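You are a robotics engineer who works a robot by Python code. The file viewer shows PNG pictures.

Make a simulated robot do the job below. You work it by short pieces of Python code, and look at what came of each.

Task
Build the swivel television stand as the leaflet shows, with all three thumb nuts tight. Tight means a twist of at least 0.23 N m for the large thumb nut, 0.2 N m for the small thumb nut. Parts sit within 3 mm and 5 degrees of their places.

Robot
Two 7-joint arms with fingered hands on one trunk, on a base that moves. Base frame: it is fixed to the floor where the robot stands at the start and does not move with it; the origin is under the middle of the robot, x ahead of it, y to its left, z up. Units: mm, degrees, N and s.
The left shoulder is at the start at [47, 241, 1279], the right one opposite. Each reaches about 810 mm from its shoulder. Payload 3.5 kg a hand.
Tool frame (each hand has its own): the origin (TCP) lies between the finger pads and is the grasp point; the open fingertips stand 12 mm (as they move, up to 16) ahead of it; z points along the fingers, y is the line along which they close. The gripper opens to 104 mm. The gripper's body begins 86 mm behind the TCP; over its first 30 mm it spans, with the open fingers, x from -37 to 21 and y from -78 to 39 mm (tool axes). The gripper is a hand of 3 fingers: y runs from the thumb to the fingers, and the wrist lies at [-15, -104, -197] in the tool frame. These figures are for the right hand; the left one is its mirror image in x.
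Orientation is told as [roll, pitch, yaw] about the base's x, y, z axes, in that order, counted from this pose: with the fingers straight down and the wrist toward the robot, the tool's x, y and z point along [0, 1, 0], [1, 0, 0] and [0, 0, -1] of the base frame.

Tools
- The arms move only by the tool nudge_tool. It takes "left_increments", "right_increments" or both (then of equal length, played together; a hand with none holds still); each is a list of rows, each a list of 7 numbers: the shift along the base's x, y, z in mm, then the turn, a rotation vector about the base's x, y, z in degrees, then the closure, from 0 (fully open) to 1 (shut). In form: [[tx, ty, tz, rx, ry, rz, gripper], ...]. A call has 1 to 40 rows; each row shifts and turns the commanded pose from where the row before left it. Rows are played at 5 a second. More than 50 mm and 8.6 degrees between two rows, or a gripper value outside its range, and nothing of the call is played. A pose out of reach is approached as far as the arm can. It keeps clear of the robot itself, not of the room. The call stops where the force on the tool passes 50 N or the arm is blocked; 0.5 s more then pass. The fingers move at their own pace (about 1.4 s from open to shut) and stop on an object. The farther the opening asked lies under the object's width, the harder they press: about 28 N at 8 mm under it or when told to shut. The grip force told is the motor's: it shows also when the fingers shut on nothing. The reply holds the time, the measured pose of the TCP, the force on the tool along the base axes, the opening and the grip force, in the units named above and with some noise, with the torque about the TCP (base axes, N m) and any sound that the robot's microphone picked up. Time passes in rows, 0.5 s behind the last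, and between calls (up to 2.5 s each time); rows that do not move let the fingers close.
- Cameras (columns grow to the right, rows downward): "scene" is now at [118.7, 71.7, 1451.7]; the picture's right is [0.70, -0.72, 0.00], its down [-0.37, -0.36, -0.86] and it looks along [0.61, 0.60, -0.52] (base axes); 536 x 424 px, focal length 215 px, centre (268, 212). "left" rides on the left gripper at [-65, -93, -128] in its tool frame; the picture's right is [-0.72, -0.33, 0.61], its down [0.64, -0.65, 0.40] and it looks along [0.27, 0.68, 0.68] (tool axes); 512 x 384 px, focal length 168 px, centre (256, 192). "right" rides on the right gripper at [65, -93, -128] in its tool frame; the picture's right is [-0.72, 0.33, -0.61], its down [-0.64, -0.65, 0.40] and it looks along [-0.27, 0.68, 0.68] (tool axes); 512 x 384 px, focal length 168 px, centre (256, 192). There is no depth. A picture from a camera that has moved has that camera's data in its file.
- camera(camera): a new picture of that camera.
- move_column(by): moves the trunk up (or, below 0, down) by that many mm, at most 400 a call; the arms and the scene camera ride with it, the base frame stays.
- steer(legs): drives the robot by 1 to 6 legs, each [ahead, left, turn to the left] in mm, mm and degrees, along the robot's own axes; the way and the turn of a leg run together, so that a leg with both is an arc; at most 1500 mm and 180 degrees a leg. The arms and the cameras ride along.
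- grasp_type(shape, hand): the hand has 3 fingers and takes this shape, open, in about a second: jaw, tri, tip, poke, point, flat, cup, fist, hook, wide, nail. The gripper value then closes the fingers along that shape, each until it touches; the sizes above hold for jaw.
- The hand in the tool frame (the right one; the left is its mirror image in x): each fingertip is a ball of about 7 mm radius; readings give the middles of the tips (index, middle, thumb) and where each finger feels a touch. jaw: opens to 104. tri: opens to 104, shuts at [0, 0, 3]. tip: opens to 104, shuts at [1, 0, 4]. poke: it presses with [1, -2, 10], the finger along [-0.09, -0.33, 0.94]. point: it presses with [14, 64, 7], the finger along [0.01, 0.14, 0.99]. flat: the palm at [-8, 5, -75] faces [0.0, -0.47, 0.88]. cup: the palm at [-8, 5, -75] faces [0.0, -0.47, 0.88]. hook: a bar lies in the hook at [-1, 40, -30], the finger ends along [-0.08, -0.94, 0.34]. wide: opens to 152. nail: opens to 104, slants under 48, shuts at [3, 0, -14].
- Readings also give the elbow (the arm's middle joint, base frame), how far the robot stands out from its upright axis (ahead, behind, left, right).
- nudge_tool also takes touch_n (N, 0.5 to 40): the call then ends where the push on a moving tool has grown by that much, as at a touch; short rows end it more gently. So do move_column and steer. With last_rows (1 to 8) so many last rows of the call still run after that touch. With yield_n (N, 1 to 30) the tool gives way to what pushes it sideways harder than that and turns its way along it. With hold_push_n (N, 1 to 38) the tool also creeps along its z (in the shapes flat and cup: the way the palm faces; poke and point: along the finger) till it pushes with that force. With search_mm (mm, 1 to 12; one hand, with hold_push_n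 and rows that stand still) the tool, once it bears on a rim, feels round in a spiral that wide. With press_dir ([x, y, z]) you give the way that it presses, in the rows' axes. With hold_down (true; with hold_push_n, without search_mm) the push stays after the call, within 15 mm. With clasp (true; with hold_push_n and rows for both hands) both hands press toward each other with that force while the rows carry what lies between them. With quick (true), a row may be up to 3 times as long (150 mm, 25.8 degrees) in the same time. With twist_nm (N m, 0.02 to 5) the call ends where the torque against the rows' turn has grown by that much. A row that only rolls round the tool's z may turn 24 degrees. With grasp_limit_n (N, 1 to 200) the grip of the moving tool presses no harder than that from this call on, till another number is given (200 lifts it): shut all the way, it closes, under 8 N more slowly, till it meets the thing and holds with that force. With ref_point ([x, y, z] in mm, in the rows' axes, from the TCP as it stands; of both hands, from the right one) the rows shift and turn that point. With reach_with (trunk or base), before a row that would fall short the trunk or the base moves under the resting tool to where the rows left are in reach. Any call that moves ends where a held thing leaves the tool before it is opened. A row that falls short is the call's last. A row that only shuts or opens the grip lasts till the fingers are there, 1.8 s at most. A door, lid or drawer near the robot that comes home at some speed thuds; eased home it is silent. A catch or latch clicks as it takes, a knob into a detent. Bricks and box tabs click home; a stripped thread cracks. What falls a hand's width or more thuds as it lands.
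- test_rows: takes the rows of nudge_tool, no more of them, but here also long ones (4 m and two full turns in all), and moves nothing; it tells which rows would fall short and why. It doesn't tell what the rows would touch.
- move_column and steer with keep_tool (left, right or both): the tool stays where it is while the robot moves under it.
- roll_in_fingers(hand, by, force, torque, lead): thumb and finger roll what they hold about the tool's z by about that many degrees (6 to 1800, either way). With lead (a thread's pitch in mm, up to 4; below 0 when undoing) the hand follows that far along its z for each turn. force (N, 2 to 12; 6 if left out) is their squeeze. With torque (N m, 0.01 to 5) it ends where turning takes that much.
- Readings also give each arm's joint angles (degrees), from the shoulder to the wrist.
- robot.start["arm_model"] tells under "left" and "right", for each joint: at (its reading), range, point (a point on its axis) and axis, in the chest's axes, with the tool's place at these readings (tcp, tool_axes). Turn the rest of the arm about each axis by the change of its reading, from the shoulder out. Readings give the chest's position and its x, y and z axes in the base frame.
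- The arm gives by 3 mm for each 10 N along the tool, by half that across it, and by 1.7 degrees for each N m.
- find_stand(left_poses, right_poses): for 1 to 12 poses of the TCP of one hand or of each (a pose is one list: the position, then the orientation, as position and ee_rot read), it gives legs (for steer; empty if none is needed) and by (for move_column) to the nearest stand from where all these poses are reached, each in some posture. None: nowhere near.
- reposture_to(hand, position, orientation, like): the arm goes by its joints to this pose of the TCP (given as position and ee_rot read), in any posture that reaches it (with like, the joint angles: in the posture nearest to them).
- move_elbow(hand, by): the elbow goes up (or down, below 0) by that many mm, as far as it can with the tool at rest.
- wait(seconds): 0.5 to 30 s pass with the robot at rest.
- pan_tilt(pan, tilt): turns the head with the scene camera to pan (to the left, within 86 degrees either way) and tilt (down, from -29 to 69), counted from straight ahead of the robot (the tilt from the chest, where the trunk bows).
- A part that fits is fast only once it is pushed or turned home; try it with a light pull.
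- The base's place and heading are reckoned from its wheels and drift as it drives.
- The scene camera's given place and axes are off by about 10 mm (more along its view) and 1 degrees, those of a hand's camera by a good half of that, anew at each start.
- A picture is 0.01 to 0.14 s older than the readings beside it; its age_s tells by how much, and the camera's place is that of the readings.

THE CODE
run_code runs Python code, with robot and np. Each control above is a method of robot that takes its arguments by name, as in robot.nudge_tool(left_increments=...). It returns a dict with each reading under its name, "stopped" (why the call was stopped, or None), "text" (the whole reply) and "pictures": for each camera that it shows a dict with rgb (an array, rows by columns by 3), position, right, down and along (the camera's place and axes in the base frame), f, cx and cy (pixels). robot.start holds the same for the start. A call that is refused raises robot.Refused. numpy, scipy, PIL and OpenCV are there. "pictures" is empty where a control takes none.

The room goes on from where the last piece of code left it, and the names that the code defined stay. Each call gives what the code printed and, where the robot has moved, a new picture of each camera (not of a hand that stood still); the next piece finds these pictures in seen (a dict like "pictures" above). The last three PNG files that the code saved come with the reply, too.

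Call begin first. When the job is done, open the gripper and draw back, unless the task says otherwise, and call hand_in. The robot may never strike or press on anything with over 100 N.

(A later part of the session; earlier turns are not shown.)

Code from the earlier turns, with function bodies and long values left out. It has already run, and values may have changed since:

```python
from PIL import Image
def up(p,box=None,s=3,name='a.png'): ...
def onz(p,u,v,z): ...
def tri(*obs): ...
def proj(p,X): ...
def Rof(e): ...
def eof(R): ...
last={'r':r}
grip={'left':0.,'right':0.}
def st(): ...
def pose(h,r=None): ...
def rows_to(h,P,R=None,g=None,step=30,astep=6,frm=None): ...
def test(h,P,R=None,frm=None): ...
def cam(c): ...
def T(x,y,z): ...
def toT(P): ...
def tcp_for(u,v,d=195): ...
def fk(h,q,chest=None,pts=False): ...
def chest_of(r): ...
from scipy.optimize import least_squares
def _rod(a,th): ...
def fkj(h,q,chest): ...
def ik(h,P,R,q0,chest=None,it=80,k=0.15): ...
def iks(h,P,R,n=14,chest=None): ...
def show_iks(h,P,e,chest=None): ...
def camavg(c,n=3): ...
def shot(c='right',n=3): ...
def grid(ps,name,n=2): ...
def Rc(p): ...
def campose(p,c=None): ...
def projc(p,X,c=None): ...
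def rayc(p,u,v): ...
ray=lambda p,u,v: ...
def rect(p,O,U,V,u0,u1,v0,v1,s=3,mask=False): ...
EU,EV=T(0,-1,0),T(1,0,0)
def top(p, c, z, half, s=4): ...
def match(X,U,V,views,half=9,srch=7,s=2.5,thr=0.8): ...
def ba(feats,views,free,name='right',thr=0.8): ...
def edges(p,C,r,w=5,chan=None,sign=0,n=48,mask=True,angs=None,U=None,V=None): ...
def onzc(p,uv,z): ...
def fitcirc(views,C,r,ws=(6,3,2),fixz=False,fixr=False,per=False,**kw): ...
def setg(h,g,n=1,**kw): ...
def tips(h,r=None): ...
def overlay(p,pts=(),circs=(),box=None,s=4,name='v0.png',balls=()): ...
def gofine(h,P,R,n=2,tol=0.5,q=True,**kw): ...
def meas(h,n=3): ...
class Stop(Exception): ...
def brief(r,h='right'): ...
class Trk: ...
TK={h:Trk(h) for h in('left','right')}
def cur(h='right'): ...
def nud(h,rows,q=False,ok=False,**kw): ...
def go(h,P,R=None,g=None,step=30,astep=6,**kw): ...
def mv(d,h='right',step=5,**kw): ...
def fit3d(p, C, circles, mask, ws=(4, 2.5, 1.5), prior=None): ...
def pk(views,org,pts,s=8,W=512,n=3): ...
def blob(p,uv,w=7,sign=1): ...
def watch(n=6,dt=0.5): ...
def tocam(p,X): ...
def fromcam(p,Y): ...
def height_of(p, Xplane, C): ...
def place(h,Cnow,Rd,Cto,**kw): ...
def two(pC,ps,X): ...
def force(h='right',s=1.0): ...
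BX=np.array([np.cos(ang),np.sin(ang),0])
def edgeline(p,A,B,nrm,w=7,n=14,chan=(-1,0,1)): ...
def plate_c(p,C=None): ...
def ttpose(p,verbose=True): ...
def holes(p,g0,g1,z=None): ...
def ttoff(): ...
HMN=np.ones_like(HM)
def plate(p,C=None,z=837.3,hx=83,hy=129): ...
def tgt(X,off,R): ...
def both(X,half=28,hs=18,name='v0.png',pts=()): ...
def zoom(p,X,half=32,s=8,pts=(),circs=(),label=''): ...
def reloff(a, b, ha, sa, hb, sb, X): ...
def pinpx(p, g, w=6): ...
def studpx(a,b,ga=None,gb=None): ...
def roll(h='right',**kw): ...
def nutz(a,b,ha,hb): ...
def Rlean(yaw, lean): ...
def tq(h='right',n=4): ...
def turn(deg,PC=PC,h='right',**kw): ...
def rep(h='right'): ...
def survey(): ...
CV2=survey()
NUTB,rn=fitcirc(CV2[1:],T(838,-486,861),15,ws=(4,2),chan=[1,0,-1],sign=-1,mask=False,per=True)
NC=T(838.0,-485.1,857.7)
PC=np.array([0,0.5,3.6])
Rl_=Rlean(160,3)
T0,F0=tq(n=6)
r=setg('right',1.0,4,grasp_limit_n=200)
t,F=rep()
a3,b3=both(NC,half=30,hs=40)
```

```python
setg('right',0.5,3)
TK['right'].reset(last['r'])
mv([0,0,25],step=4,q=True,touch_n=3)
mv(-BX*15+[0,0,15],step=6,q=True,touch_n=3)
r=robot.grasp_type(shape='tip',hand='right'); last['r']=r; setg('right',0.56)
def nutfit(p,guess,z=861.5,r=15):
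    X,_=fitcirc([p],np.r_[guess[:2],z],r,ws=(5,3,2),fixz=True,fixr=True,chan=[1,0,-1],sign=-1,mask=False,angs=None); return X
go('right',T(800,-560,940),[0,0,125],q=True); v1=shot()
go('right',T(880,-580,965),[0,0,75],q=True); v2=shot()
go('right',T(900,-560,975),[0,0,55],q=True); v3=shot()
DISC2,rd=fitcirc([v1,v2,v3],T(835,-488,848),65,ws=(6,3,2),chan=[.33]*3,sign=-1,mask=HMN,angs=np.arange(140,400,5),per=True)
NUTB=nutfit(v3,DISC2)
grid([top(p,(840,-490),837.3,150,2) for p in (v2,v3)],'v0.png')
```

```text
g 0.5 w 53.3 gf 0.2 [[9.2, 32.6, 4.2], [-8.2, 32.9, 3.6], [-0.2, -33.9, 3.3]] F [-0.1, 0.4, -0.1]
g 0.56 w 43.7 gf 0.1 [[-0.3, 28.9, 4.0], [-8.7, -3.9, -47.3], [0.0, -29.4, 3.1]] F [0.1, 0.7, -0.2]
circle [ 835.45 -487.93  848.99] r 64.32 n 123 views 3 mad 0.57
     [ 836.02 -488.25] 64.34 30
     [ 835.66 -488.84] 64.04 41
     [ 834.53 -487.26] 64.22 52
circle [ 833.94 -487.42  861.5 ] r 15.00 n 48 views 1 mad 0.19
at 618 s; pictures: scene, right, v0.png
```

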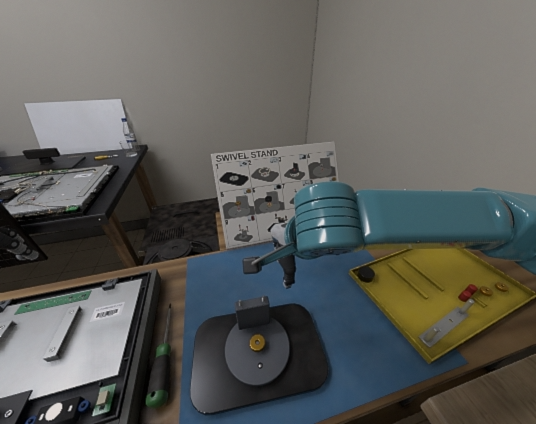

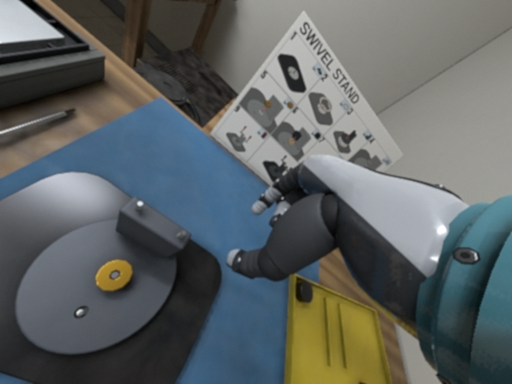

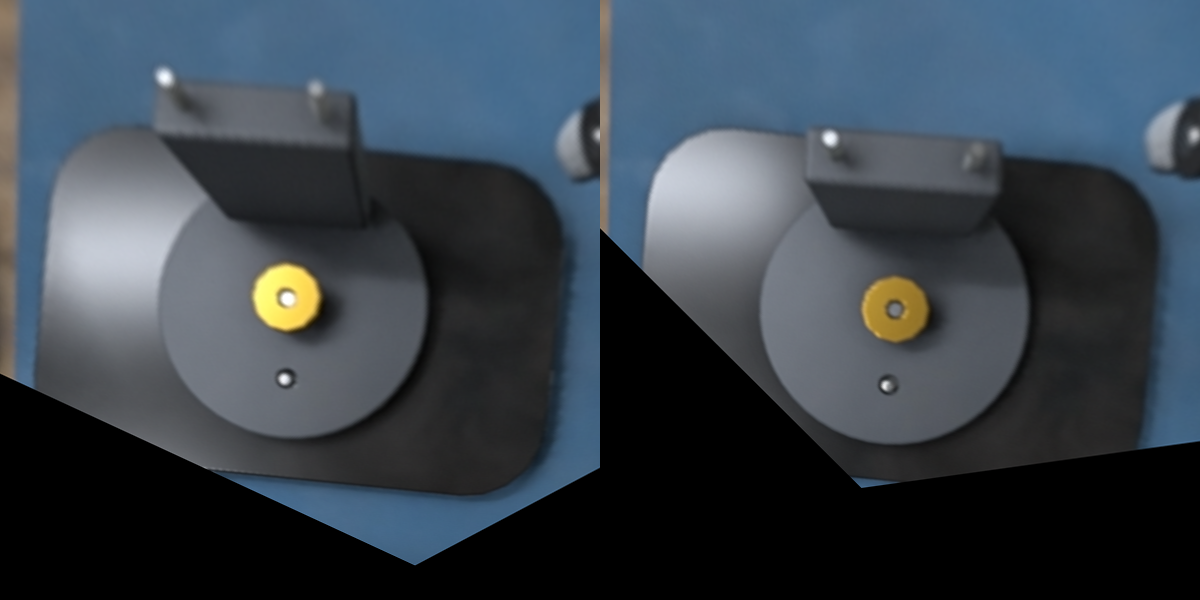

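```python
def facet(p,C,r=15,n=12):
    im=p['rgb'].astype(float); an=np.arange(0,360,3); e=np.array(edges(p,C,r,2.5,[1,0,-1],-1,mask=False,angs=an)); Q=onzc(p,e,C[2])-C
    th=np.arctan2(Q[:,1],Q[:,0]); rr=np.hypot(Q[:,0],Q[:,1]); out={}
    for n in (10,12,14,16):
        A=np.c_[np.ones_like(th),np.cos(th),np.sin(th),np.cos(2*th),np.sin(2*th),np.cos(n*th),np.sin(n*th)]; c=np.linalg.lstsq(A,rr,rcond=None)[0]
        out[n]=(round(float(np.hypot(c[5],c[6])),3),round(float(np.degrees(np.arctan2(c[6],c[5]))/n),1))
    return out
print(facet(v3,NUTB)); print(facet(CV2[1],nutfit(CV2[1],T(838,-485,0))),facet(CV2[3],nutfit(CV2[3],T(838,-485,0))))
go('right',T(800,-560,960),[0,0,125],q=True)
NC=T(835.3,-487.8,857.7); PC=np.array([0,-0.3,3.5]); Rl_=Rlean(166,0)
go('right',tgt(NC+[0,0,60]-BX*25,PC,Rl_),Rl_,q=True)
go('right',tgt(NC+[0,0,20]-BX*15,PC,Rl_),Rl_,step=8,touch_n=3,q=True)
go('right',tgt(NC+[0,0,12],PC,Rl_),Rl_,step=4,touch_n=3,q=True)
go('right',tgt(NC+[0,0,0.5],PC,Rl_),Rl_,step=3,touch_n=3)
force()
a3=shot(); X=nutfit(a3,NC); print(projc(a3,X))
overlay(a3,[X],[(X,15)],(215,185,295,275),10,balls=tips('right')[[0,2]]);
```

```text
{10: (0.02, -7.4), 12: (0.113, 0.2), 14: (0.014, -5.4), 16: (0.005, 1.4)}
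circle [ 837.9  -486.18  861.5 ] r 15.00 n 48 views 1 mad 0.19
circle [ 837.38 -485.21  861.5 ] r 15.00 n 48 views 1 mad 0.21
{10: (0.016, 15.3), 12: (0.116, -12.1), 14: (0.018, 10.4), 16: (0.015, 8.1)} {10: (0.015, 11.2), 12: (0.119, -12.1), 14: (0.03, 9.6), 16: (0.007, -8.1)}
t 627.9 stop: None | T [ 836.5 -488.1  861.6] rot [0.1, -0.1, 166.0] F [0.3, 0.2, -0.4] Tq [-0.03, -0.06, 0.0] w 45.5 gf 0.0
  F(T) [-0.09 -0.21 -0.08] Tq(T) [ 0.01 -0.04  0.02] pos [ 836.6 -488.2  861.7] w 45.5
circle [ 836.35 -486.3   861.5 ] r 15.00 n 46 views 1 mad 0.38
[249.86 227.71]
at 629 s; pictures: scene, right, v0.png
```

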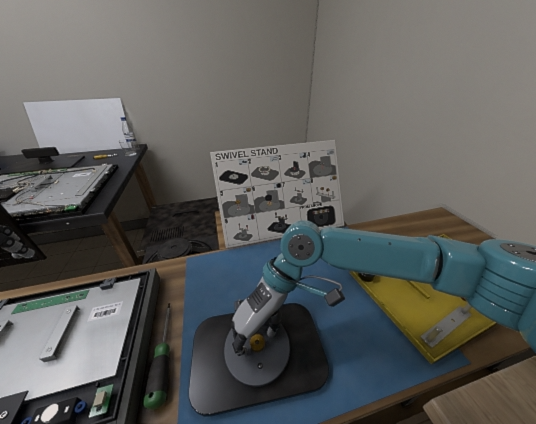

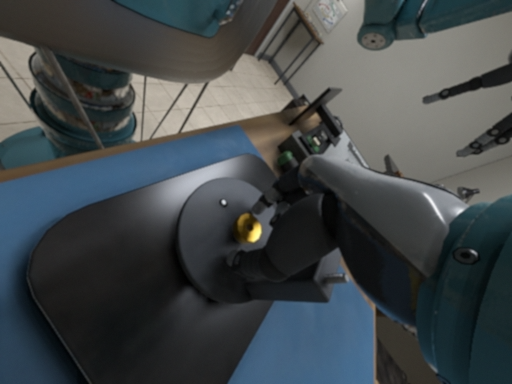

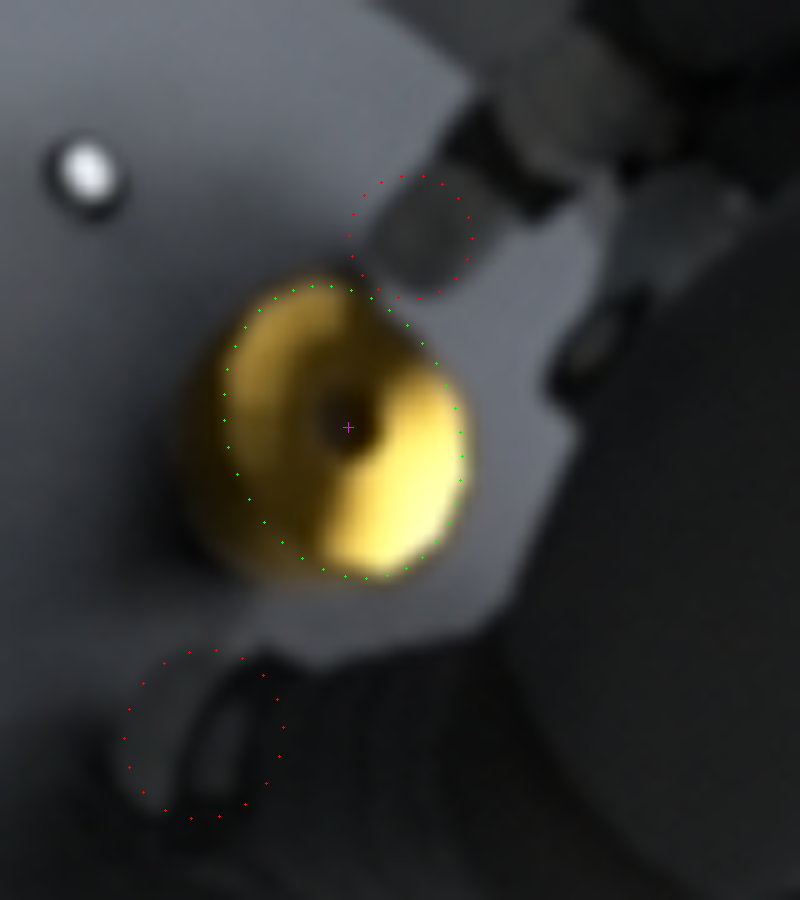

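```python
P,R=cur(); mv(R@np.array([0.2,1.5,0.4]),q=True)
a3=shot(); X=nutfit(a3,NC); print(projc(a3,X))
r=roll(by=120,force=10,lead=1.25,torque=0.3)
a3,b3=both(NC,half=30,hs=40)
```

```text
circle [ 835.34 -486.67  861.5 ] r 15.00 n 45 views 1 mad 0.32
[250.05 229.44]
t 667.2 stop: the grip shut on nothing | T [ 836.  -493.3  874.8] rot [-2.0, -0.9, 153.0] F [0.1, -0.4, 0.2] Tq [-0.01, -0.02, 0.0] w 0.0 gf 21.8
   extra {'right_mean force': [0.12, 0.05, 0.09], 'fingers rolled': 103.0, 'strokes': 4}
fingers rolled: 103.0
strokes: 4
stopped: the grip shut on nothing
[[2.2, 2.7, 4.0], [-7.6, -3.6, -57.0], [-4.7, -5.0, 1.7]]
at 668 s; pictures: scene, right, v0.png
```

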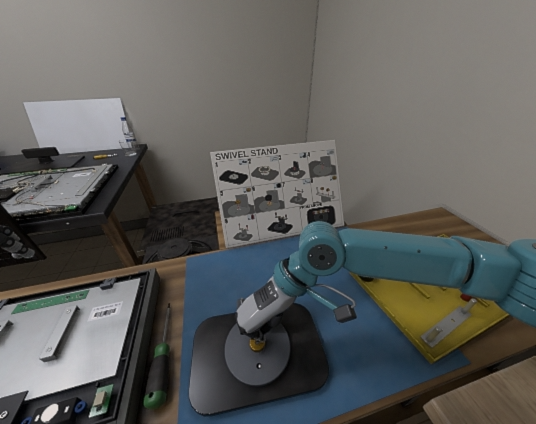

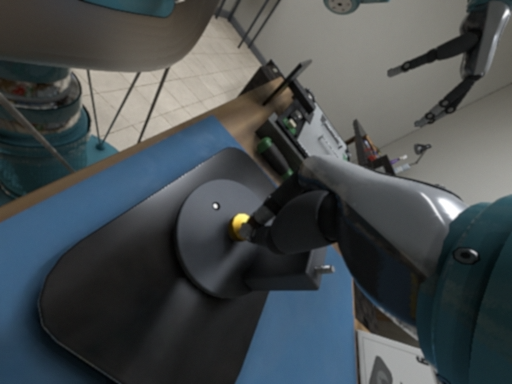

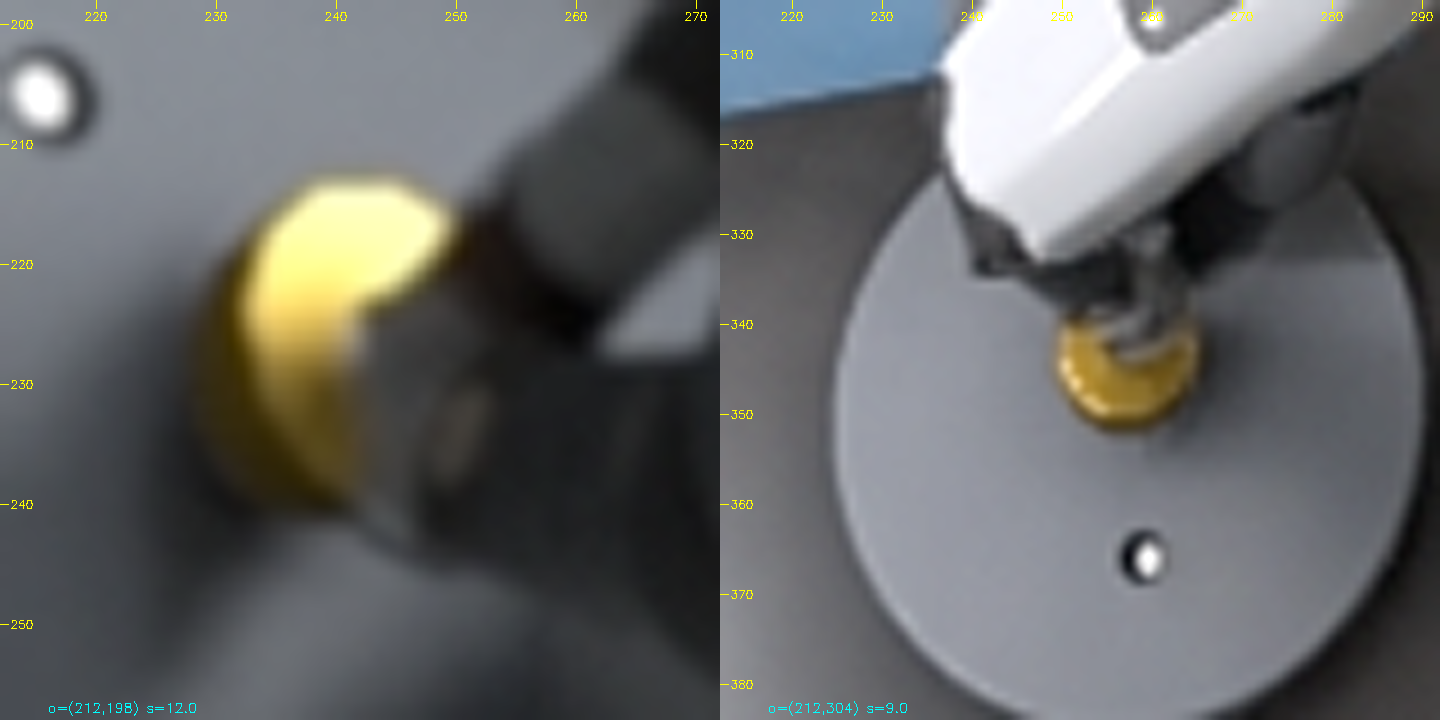

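```python
mv([0,0,15],step=5,q=True); setg('right',0.58,2,grasp_limit_n=200)
mv(-BX*20+[0,0,25],step=8,q=True)
def lookdown():
    go('right',T(800,-560,960),[0,0,125],q=True)
    go('right',T(885,-560,975),[0,0,60],q=True); v=shot()
    X=nutfit(v,NC); print(facet(v,X)[12],plate(v,X))
    go('right',T(800,-560,960),[0,0,125],q=True)
    return v,X
v,X=lookdown(); Image.fromarray(top(v,toT(X),848,75,6)).save('v0.png')
NC=np.r_[X[:2],857.7]+T(0.8,0,0); Rl_=Rlean(150,0)
go('right',tgt(NC+[0,0,50]-BX*20,PC,Rl_),Rl_,q=True)
go('right',tgt(NC+[0,0,14]-BX*5,PC,Rl_),Rl_,step=6,touch_n=3,q=True)
go('right',tgt(NC+[0,0,1.5],PC,Rl_),Rl_,step=3,touch_n=3)
r=nud('right',[[0,0,0,0,0,-1.5,grip['right']]]*26,touch_n=2,ok=True); force(); print(last['r'].get('right_touch'))
```

```text
g 0.58 w 44.6 gf 0.1 [[0.0, 28.7, 4.5], [-8.9, -4.0, -47.3], [-0.1, -30.4, 2.3]] F [0.0, -0.1, -0.2]
circle [ 834.71 -487.63  861.5 ] r 15.00 n 48 views 1 mad 0.21
(0.093, -1.0) {'back': (82.98, 11), 'front': (84.32, 11), 'left': (128.62, 15), 'right': (128.47, 24)}
t 684.6 stop: None | T [ 834.5 -487.1  862.2] rot [-0.1, 0.1, 149.8] F [-0.1, -0.2, -0.2] Tq [0.04, 0.01, -0.02] w 44.5 gf 0.1
t 690.2 stop: None | T [ 836.1 -488.4  863.2] rot [0.1, 0.0, 111.0] F [0.2, -0.2, -0.2] Tq [0.02, 0.0, -0.03] w 44.5 gf 0.1
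  F(T) [ 0.21  0.16 -0.03] Tq(T) [ 0.02 -0.01 -0.03] pos [ 836.1 -488.4  863.2] w 44.5
None
at 691 s; pictures: scene, right, v0.png
```

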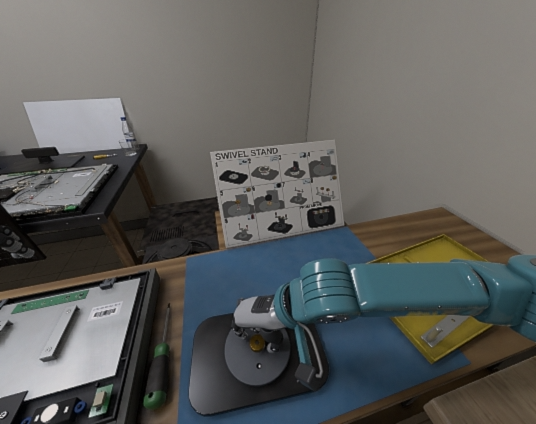

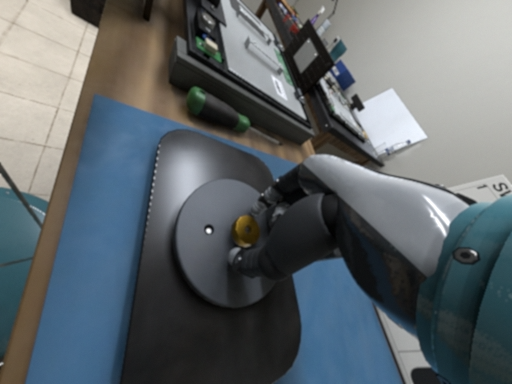

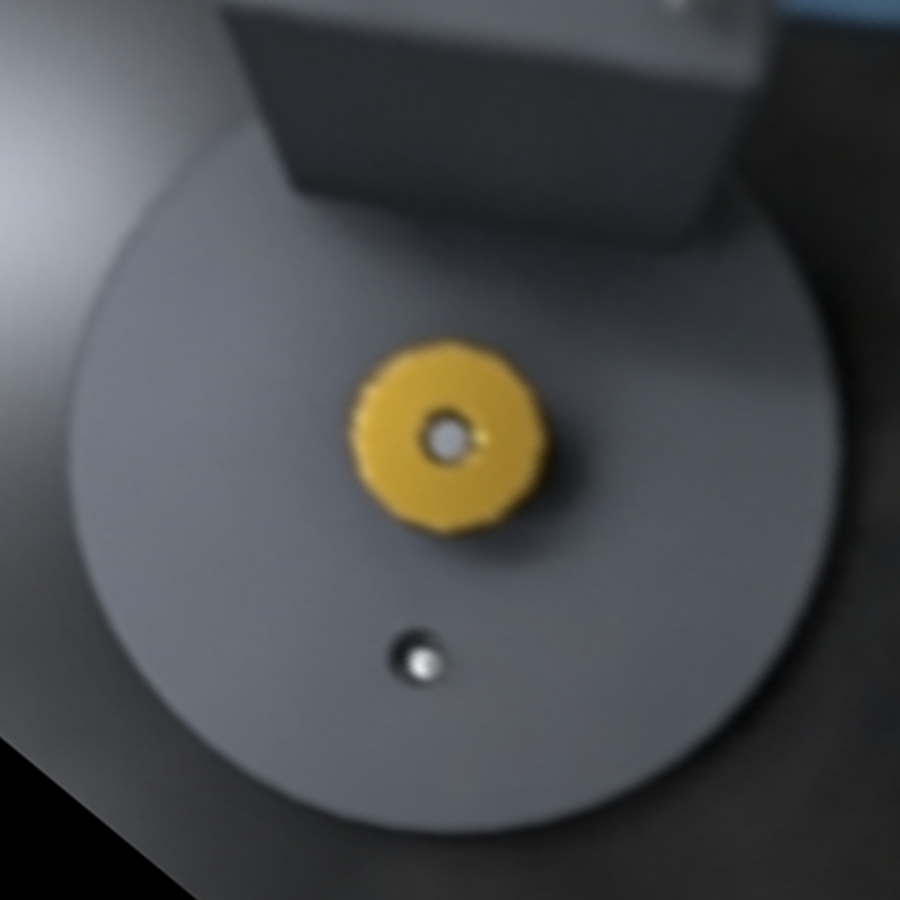

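```python
JP=np.array([[-0.8,0.35],[-0.65,-0.7]])
def nutpx(p,g=(249.5,229.5),r=15,ztop=None):
    z=campose(p)[0][2]-(131.5 if ztop is None else ztop); C=onzc(p,g,z)[0]
    d=C-campose(p)[0]; a0=np.degrees(np.arctan2(d@EV,d@EU))
    for w in (5,3,2):
        e=np.array(edges(p,C,r,w,[1,0,-1],-1,mask=False,angs=a0+np.arange(-100,100,4))); Q=onzc(p,e,z)[:,:2]
        s=least_squares(lambda y:np.linalg.norm(Q-y,axis=1)-r,C[:2],loss='cauchy',f_scale=0.3).x; C=np.r_[s,z]
    e=np.array(edges(p,C,r,1.5,[1,0,-1],-1,mask=False,angs=a0+np.arange(-110,110,2.5))); Q=onzc(p,e,z)-C
    th=np.arctan2(Q[:,1],Q[:,0]); rr=np.hypot(Q[:,0],Q[:,1])
    A=np.c_[np.ones_like(th),np.cos(th),np.sin(th),np.cos(2*th),np.sin(2*th),np.cos(12*th),np.sin(12*th)]
    c=least_squares(lambda c:A@c-rr,np.r_[r,np.zeros(6)],loss='cauchy',f_scale=0.15).x
    return projc(p,C),np.hypot(c[5],c[6]),np.degrees(np.arctan2(c[6],c[5]))/12
p=shot(); print(nutpx(p,(246,231)))
nud('right',[[0,0,0,0,0,3,grip['right']]]*15,q=True,touch_n=3)
def zfloor(h='right'):
    F0=force(s=0.6)
    for i in range(7):
        mv([0,0,-0.9],q=True); F=force(s=0.6)
        if F[2]>0.8: break
zfloor(); mv([0,0,2.0],q=True); force()
REFPX=np.array([250.0,228.9])
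def centre(ref=REFPX,n=4,tol=0.6,**kw):
    for i in range(n):
        p=shot(n=2); px,am,ph=nutpx(p,**kw); d=np.linalg.solve(JP,px-ref); print('   px',px,'off',d,'facet %.2f %.1f'%(am,ph))
        if np.abs(d).max()<tol: break
        mv(cur()[1]@np.r_[d*0.8,0]*[1,1,0],q=True)
    return p
p=centre(); Image.fromarray(zoom(p,(249,229),35,12)).save('v0.png')
```

```text
(array([247.64, 229.66]), np.float64(0.07530198729016026), np.float64(-2.660346371570824))
  F(T) [ 0.24  0.18 -0.13] Tq(T) [-0.01 -0.01  0.02] pos [ 835.  -486.7  863. ] w 44.5
  F(T) [0.03 0.27 0.22] Tq(T) [ 0.01 -0.   -0.02] pos [ 834.5 -486.9  861.9] w 44.5
  F(T) [ 0.04 -0.27  0.09] Tq(T) [ 0.01 -0.01 -0.01] pos [ 834.6 -486.8  861.9] w 44.5
  F(T) [-0.03 -0.32 -0.13] Tq(T) [ 0.01 -0.02  0.01] pos [ 834.6 -487.8  861.6] w 44.5
  F(T) [-0.09  0.01 -0.17] Tq(T) [ 0.01  0.03 -0.02] pos [ 835.1 -486.6  860.6] w 44.5
  F(T) [0.01 0.49 1.88] Tq(T) [-0.   -0.01 -0.02] pos [ 834.7 -486.5  860.6] w 44.6
  F(T) [ 0.21  0.13 -0.13] Tq(T) [ 0.   -0.02  0.02] pos [ 835.7 -487.2  860.3] w 44.5
   px [249.39 228.49] off [ 0.72 -0.09] facet 0.05 -7.1
   px [250.03 229.3 ] off [-0.2  -0.38] facet 0.03 -7.4
at 702 s; pictures: scene, right, v0.png
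```

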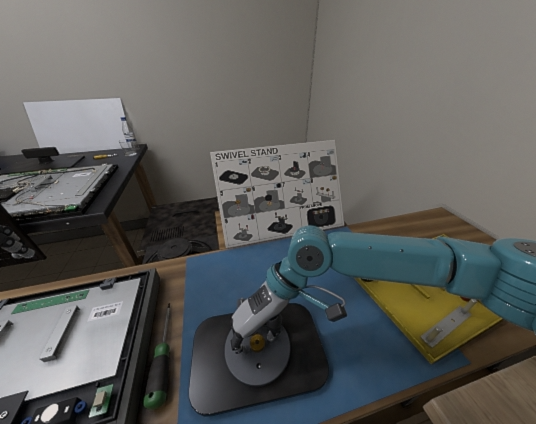

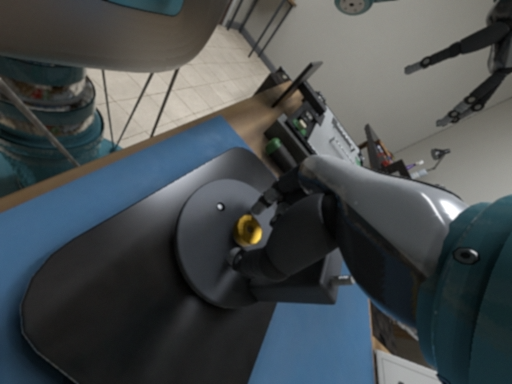

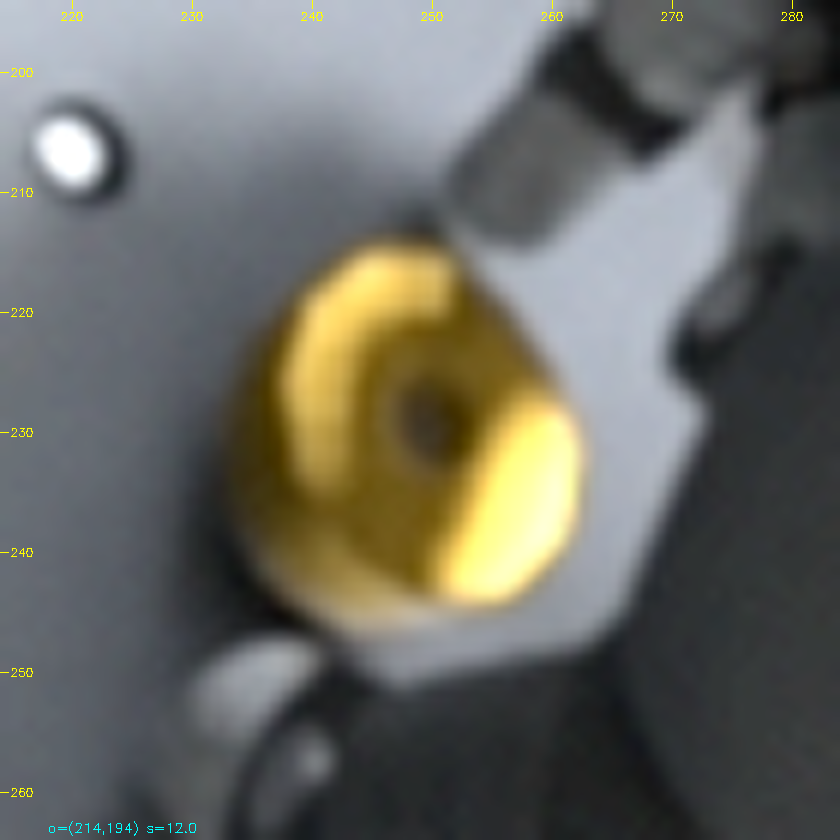

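```python
T0,F0=tq(n=6); print('free',T0,F0)
PC=np.array([0,0,3.5])
setg('right',0.68)
r=setg('right',0.9,3,grasp_limit_n=8); print(r.get('right_touch'))
def state(n=3,ref=REFPX,**kw):
    Tq,F=tq(n=n); r=last['r']; p=shot(n=1); px,_,_=nutpx(p,**kw); d=np.linalg.solve(JP,px-ref); R=cur()[1]
    Tc=Tq-T0-np.cross(R@np.r_[d,3.5]/1000,F-F0); Ft=R.T@F
    print('yaw %.1f z %.1f Tz %.3f'%(r['right_ee_rot'][2],r['right_position'][2],Tc[2]),'Ftool',Ft.round(1),'off',d.round(1),'w',r['right_grip_width'],'gf',r['right_grip_force'],r['right_fingertips'][0],r['right_fingertips'][2])
    return Tc[2],Ft,d,p
t,Ft,d,p=state(); IM=[p]
r=setg('right',0.9,3,grasp_limit_n=24); t,Ft,d,p=state(); IM.append(p)
for i in range(6):
    if np.abs(d).max()>4 or np.linalg.norm(Ft)>7: break
    R=cur()[1]; c=R@np.r_[np.clip(d*0.4,-0.8,0.8),0]
    nud('right',[[c[0]/2,c[1]/2,0,0,0,-2,0.9]]*2,q=True)
    t,Ft,d,p=state(); IM.append(p)
    if t>0.3: break
grid([zoom(p,(249,229),32,6) for p in IM],'v0.png',4)
```

```text
free [0.01 0.01 0.  ] [ 0.08 -0.04 -0.11]
g 0.68 w 33.2 gf 0.0 [[1.5, 23.0, 4.4], [-8.9, -4.0, -47.3], [-0.1, -24.5, 2.6]] F [0.0, 0.1, -0.4]
g 0.9 w 24.0 gf 8.1 [[1.2, 18.3, 4.5], [-8.6, -3.0, -55.8], [0.0, -20.2, 3.4]] F [-0.3, 1.5, 0.3]
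[[0.4, 13.3, 3.5], None, [0.4, -14.4, 2.4]]
yaw 155.8 z 860.7 Tz -0.005 Ftool [-0.2  0.1 -0. ] off [-0.4 -0.3] w 24.0 gf 7.6 [1.2, 18.3, 4.5] [0.0, -20.2, 3.4]
g 0.9 w 22.8 gf 24.2 [[2.6, 18.4, 4.0], [-8.1, -3.5, -59.5], [-0.1, -18.3, 3.1]] F [2.2, 1.6, 0.5]
yaw 155.6 z 861.4 Tz -0.105 Ftool [-2.9 -1.2 -0.4] off [1.3 0.6] w 22.9 gf 24.0 [2.6, 18.4, 4.0] [2.9, -18.8, 3.6]
yaw 151.9 z 861.5 Tz 0.043 Ftool [-4.4 -0.9  0.1] off [1.4 0.5] w 22.2 gf 24.0 [3.9, 17.0, 4.3] [2.1, -18.9, 3.3]
yaw 148.0 z 861.6 Tz 0.172 Ftool [-6.5 -0.7 -0.1] off [1.5 0.1] w 22.2 gf 24.2 [3.9, 17.0, 4.3] [1.0, -19.3, 3.4]
yaw 144.3 z 861.5 Tz 0.258 Ftool [-7.9 -1.6  0. ] off [1.  0.2] w 22.1 gf 23.9 [3.9, 17.0, 4.3] [1.5, -17.8, 2.8]
at 719 s; pictures: scene, right, v0.png
```

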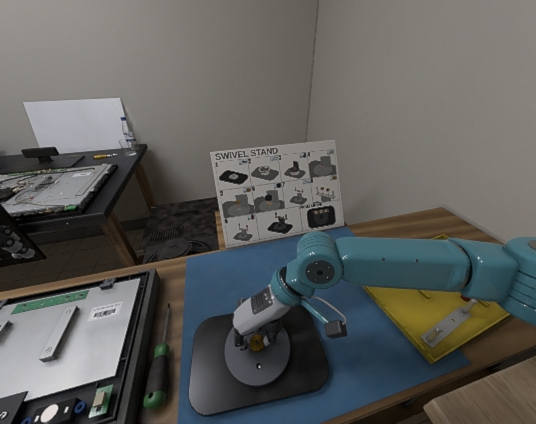

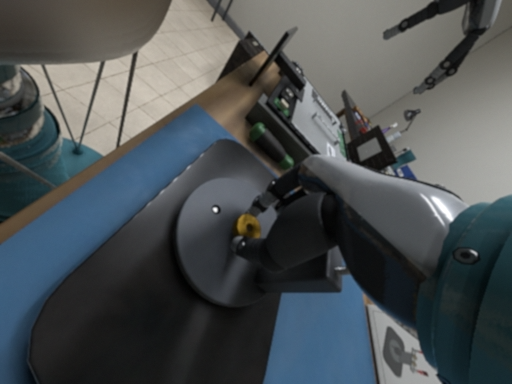

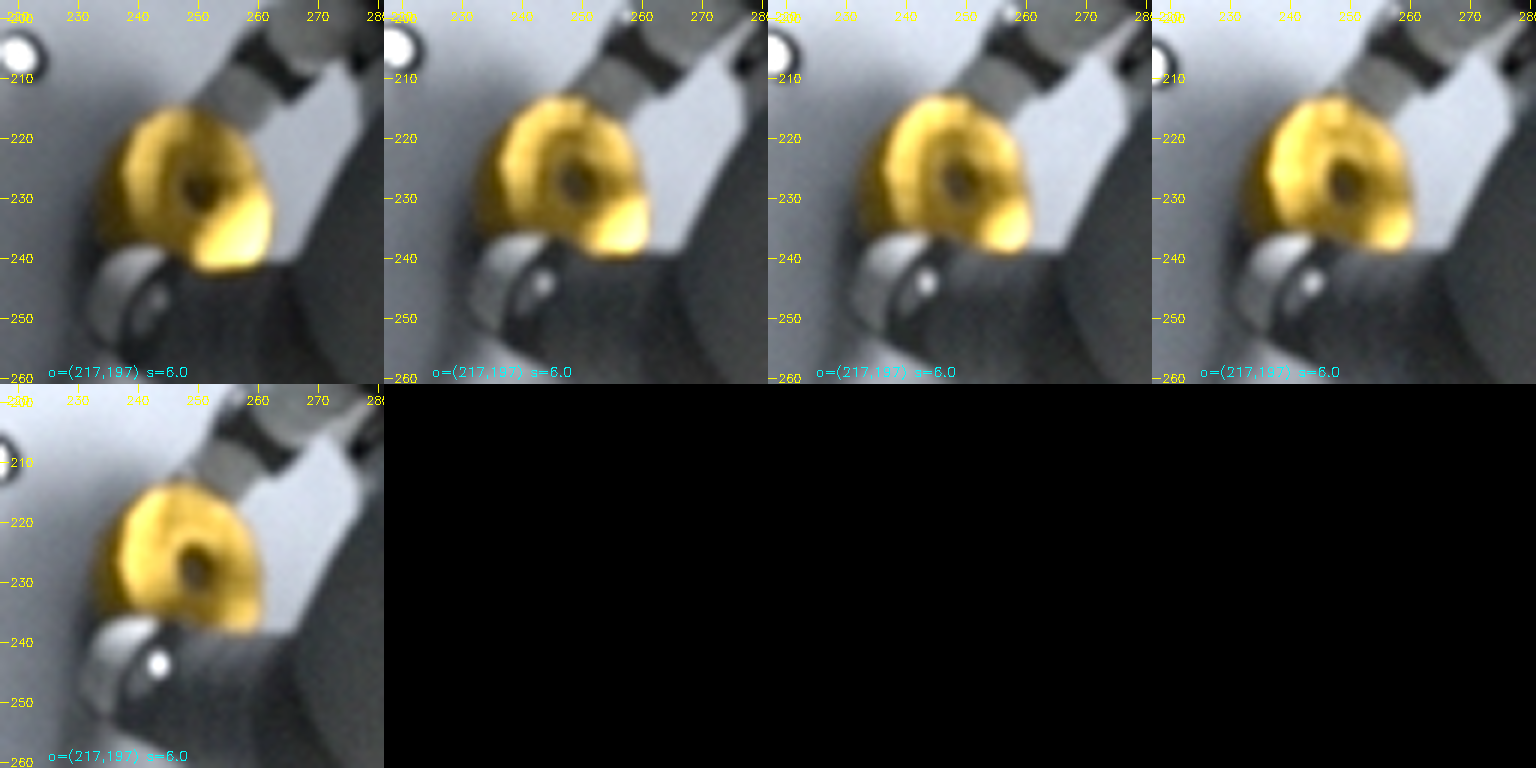

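```python
R=cur()[1]; c=R@np.r_[-1.2,-0.2,0]
nud('right',[[c[0]/2,c[1]/2,0,0,0,-0.75,0.9]]*2,q=True); t,Ft,d,p=state(4)
for i in range(4):
    if t>0.31 or np.abs(d).max()>4: break
    R=cur()[1]; c=R@np.r_[np.clip(Ft[:2]*0.08,-0.6,0.6),0]
    nud('right',[[c[0]/2,c[1]/2,0,0,0,-1.25,0.9]]*2,q=True)
    t,Ft,d,p=state(4)
Image.fromarray(zoom(p,(249,229),35,12)).save('v0.png')
```

```text
yaw 142.8 z 861.5 Tz 0.313 Ftool [-5.1 -0.7  0.1] off [1.5 0.2] w 22.2 gf 24.3 [5.0, 18.5, 4.5] [1.5, -17.8, 2.8]
at 721 s; pictures: scene, v0.png
```

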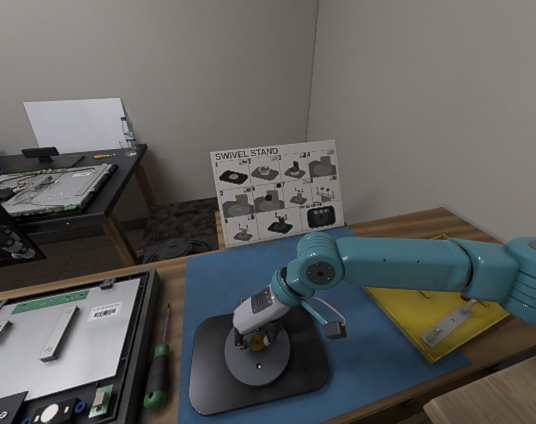

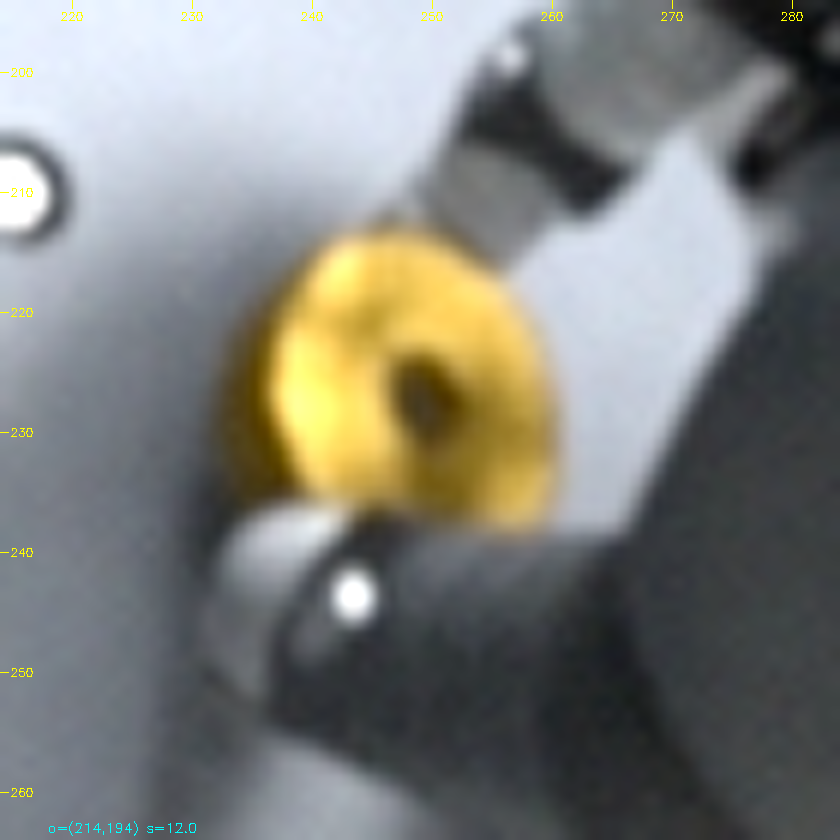

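```python
t,Ft,d,p=state(8); print(last['r'].get('right_touch'))
setg('right',0.58,2,grasp_limit_n=200)
print(tq(n=4))
TK['right'].reset(last['r'])
mv([0,0,20],step=4,q=True,touch_n=3)
mv(-BX*20+[0,0,25],step=8,q=True)
v,X=lookdown(); Image.fromarray(top(v,toT(X),848,75,6)).save('v0.png')
```

```text
yaw 142.8 z 861.5 Tz 0.296 Ftool [-5.2 -0.7  0. ] off [1.4 0.2] w 22.2 gf 24.0 [5.0, 18.5, 4.5] [1.5, -17.8, 2.8]
[[4.8, 14.0, 4.2], None, [3.0, -14.2, 3.1]]
g 0.58 w 42.1 gf 0.1 [[0.6, 29.0, 3.8], [-8.7, -4.1, -47.8], [-0.2, -30.0, 3.5]] F [-1.6, 0.2, 0.3]
(array([-0.01, -0.  ,  0.  ]), array([ 0.07, -0.09, -0.04]))
circle [ 833.48 -488.72  861.5 ] r 15.00 n 48 views 1 mad 0.16
(0.102, -0.7) {'back': (83.14, 10), 'front': (84.63, 11), 'left': (128.89, 15), 'right': (128.76, 24)}
at 739 s; pictures: scene, right, v0.png
```

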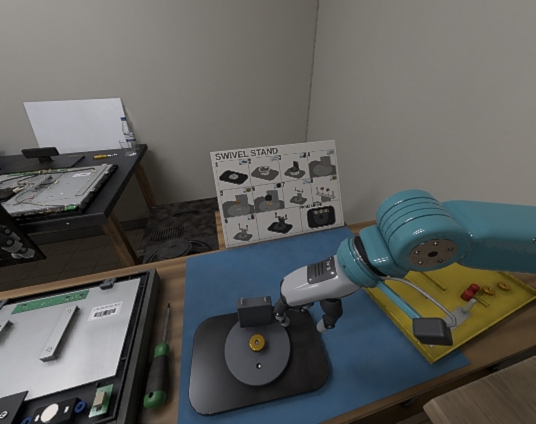

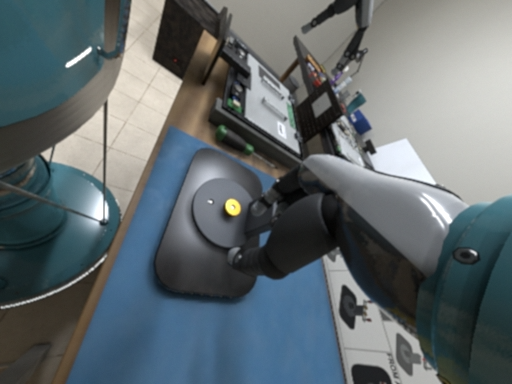

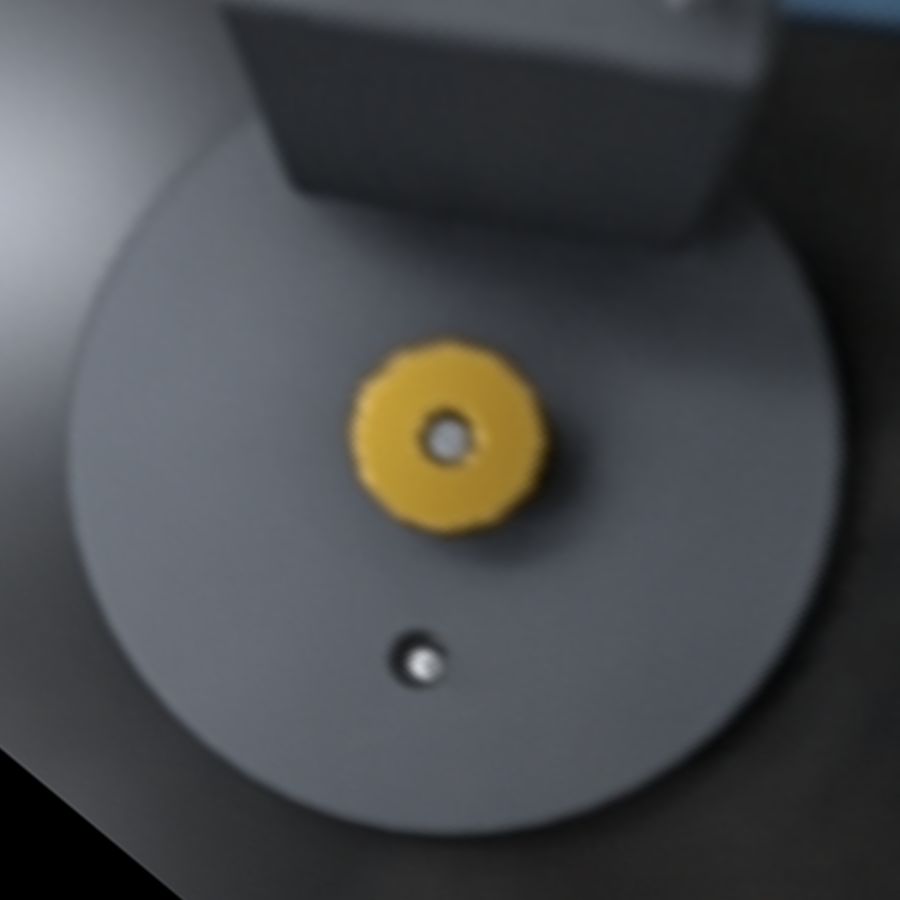

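```python
C0=np.r_[X[:2],0]+T(0.6,0.3,0)
def dirT(a): return T(np.cos(np.radians(a)),np.sin(np.radians(a)),0)
nn,tt=dirT(-7.7),dirT(82.3)
r=robot.grasp_type(shape='jaw',hand='right'); last['r']=r; setg('right',1.0,2,grasp_limit_n=8)
Pp=C0+45*nn-(34+13+12)*tt+[0,0,916]
go('right',Pp+[0,0,50]-tt*10,[0,0,52.3],q=True)
go('right',Pp,[0,0,52.3],step=8,touch_n=2.5,q=True)
r=mv(tt*16,step=1.5,touch_n=1.5,ok=True)
def pinview():
    p=shot(n=2); return top(p,toT(C0-36*nn),848,12,16)
IM=[pinview()]
for i in range(5):
    F=force(s=0.8)
    if np.linalg.norm(F)>4: break
    mv(tt*0.7,q=True); IM.append(pinview())
grid(IM,'v0.png',3)
```

```text
g 1.0 w 20.5 gf 0.1 [[5.7, 55.4, 4.3], [-11.5, 2.1, 3.4], [0.1, -5.4, 2.6]] F [-0.3, -0.1, -0.4]
t 754.4 stop: None | T [ 872.5 -537.6  914.5] rot [0.2, 0.3, 52.2] F [1.2, -0.7, 0.8] Tq [0.03, 0.05, 0.0] w 0.0 gf 8.6
  F(T) [ 0.48 -0.75 -0.19] Tq(T) [-0.01 -0.02 -0.02] pos [ 871.5 -535.7  916.1] w 0.0
  F(T) [-0.17  0.07  0.  ] Tq(T) [-0.03  0.03  0.01] pos [ 871.6 -536.   916.1] w 0.0
  F(T) [-0.16 -0.08 -0.01] Tq(T) [ 0.02  0.01 -0.06] pos [ 871.2 -536.   914.8] w 0.0
  F(T) [ 0.04 -0.29 -0.01] Tq(T) [ 0.01 -0.01 -0.01] pos [ 871.3 -535.7  915.4] w 0.0
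  F(T) [-0.01 -0.26  0.07] Tq(T) [ 0.01 -0.01 -0.05] pos [ 872.4 -534.5  916.6] w 0.0
at 761 s; pictures: scene, right, v0.png
```

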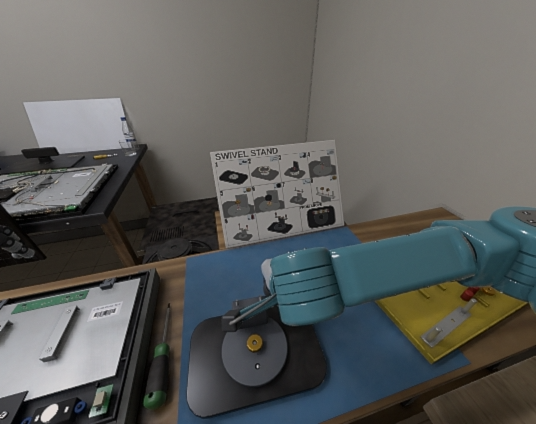

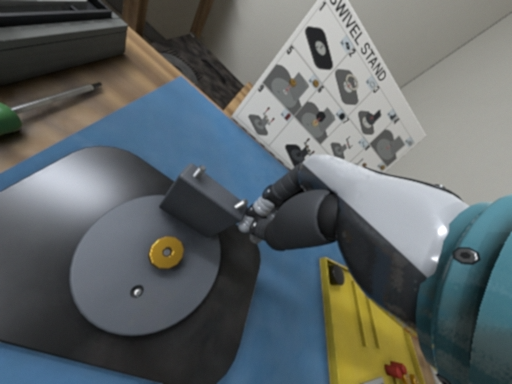

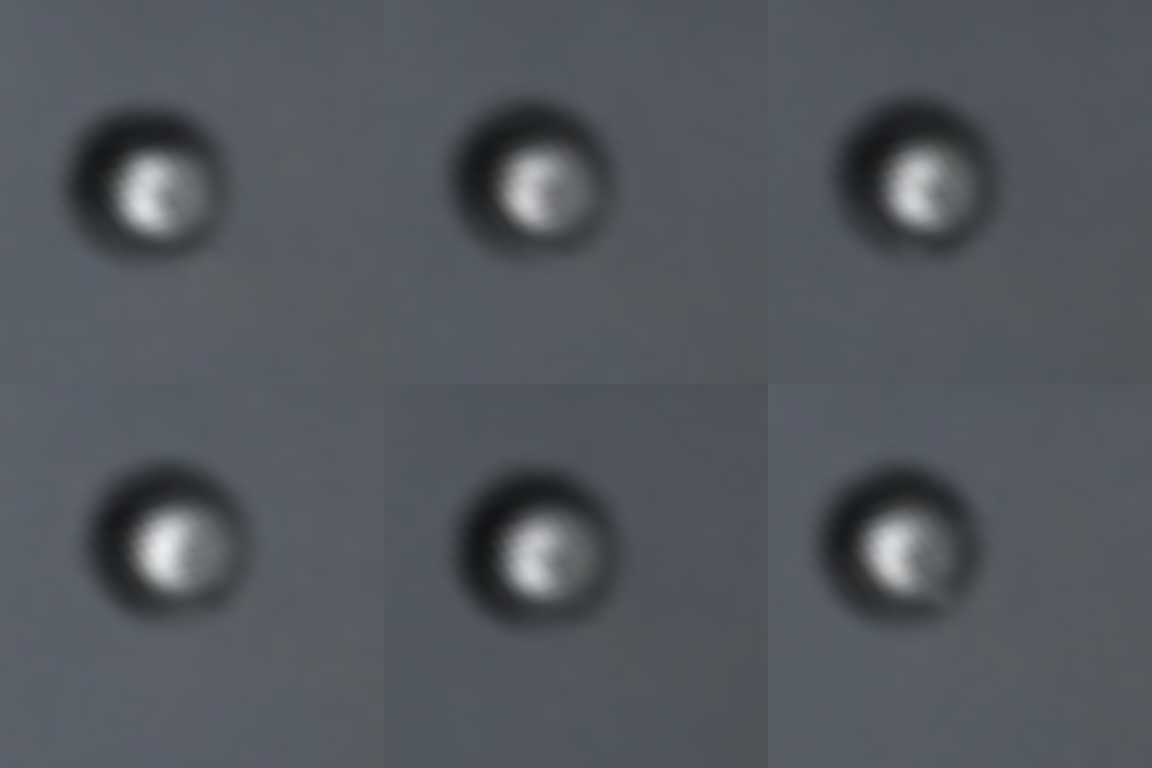

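```python
print(last['r']['right_fingertips'])
mv(-tt*12,step=4,q=True); mv([0,0,55],step=10,q=True)
def basepose(p,C,z=837.3):
    # centre and heading of the plate from its edges
    a=54.9; C=np.r_[C[:2],z]
    for w in (9,4):
        bx=np.array([np.cos(np.radians(a)),np.sin(np.radians(a)),0]); by=np.cross([0,0,1.],bx); E=[]
        for nr,d,al,l,k in ((bx,83.7,by,90,0),(-bx,83.7,by,90,1),(by,128.6,bx,45,2),(-by,128.6,bx,45,3)):
            E+=[(x,k) for x in edgeline(p,C+nr*d-al*l,C+nr*d+al*l,nr,w=w,n=30)]
        def res(y):
            bx=np.array([np.cos(np.radians(y[2])),np.sin(np.radians(y[2]))]); by=np.array([-bx[1],bx[0]])
            return np.array([(x[:2]-y[:2])@[bx,-bx,by,-by][k]-[83.7,83.7,128.6,128.6][k] for x,k in E])
        y=least_squares(res,np.r_[C[:2],a],loss='cauchy',f_scale=0.4).x; C=np.r_[y[:2],z]; a=y[2]
    print('base',toT(C)[:2],'heading(T) %.2f'%(a-60),len(E)); return C,a
basepose(v,C0)
go('right',T(935,-545,985),[0,0,60],q=True); v2=shot(); Cb,ab=basepose(v2,C0)
a=top(v2,toT(Cb+45*nn),923.5,50,7); b=top(v2,toT(Cb),848,50,7); grid([a,b],'v0.png')
```

```text
[[5.8, 0.9, 1.8], [-10.9, -0.8, 1.7], [-1.1, 5.9, -0.7]]
base [ 832.81 -488.61] heading(T) -5.80 79
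base [ 835.15 -484.08] heading(T) -4.15 58
at 764 s; pictures: scene, right, v0.png
```

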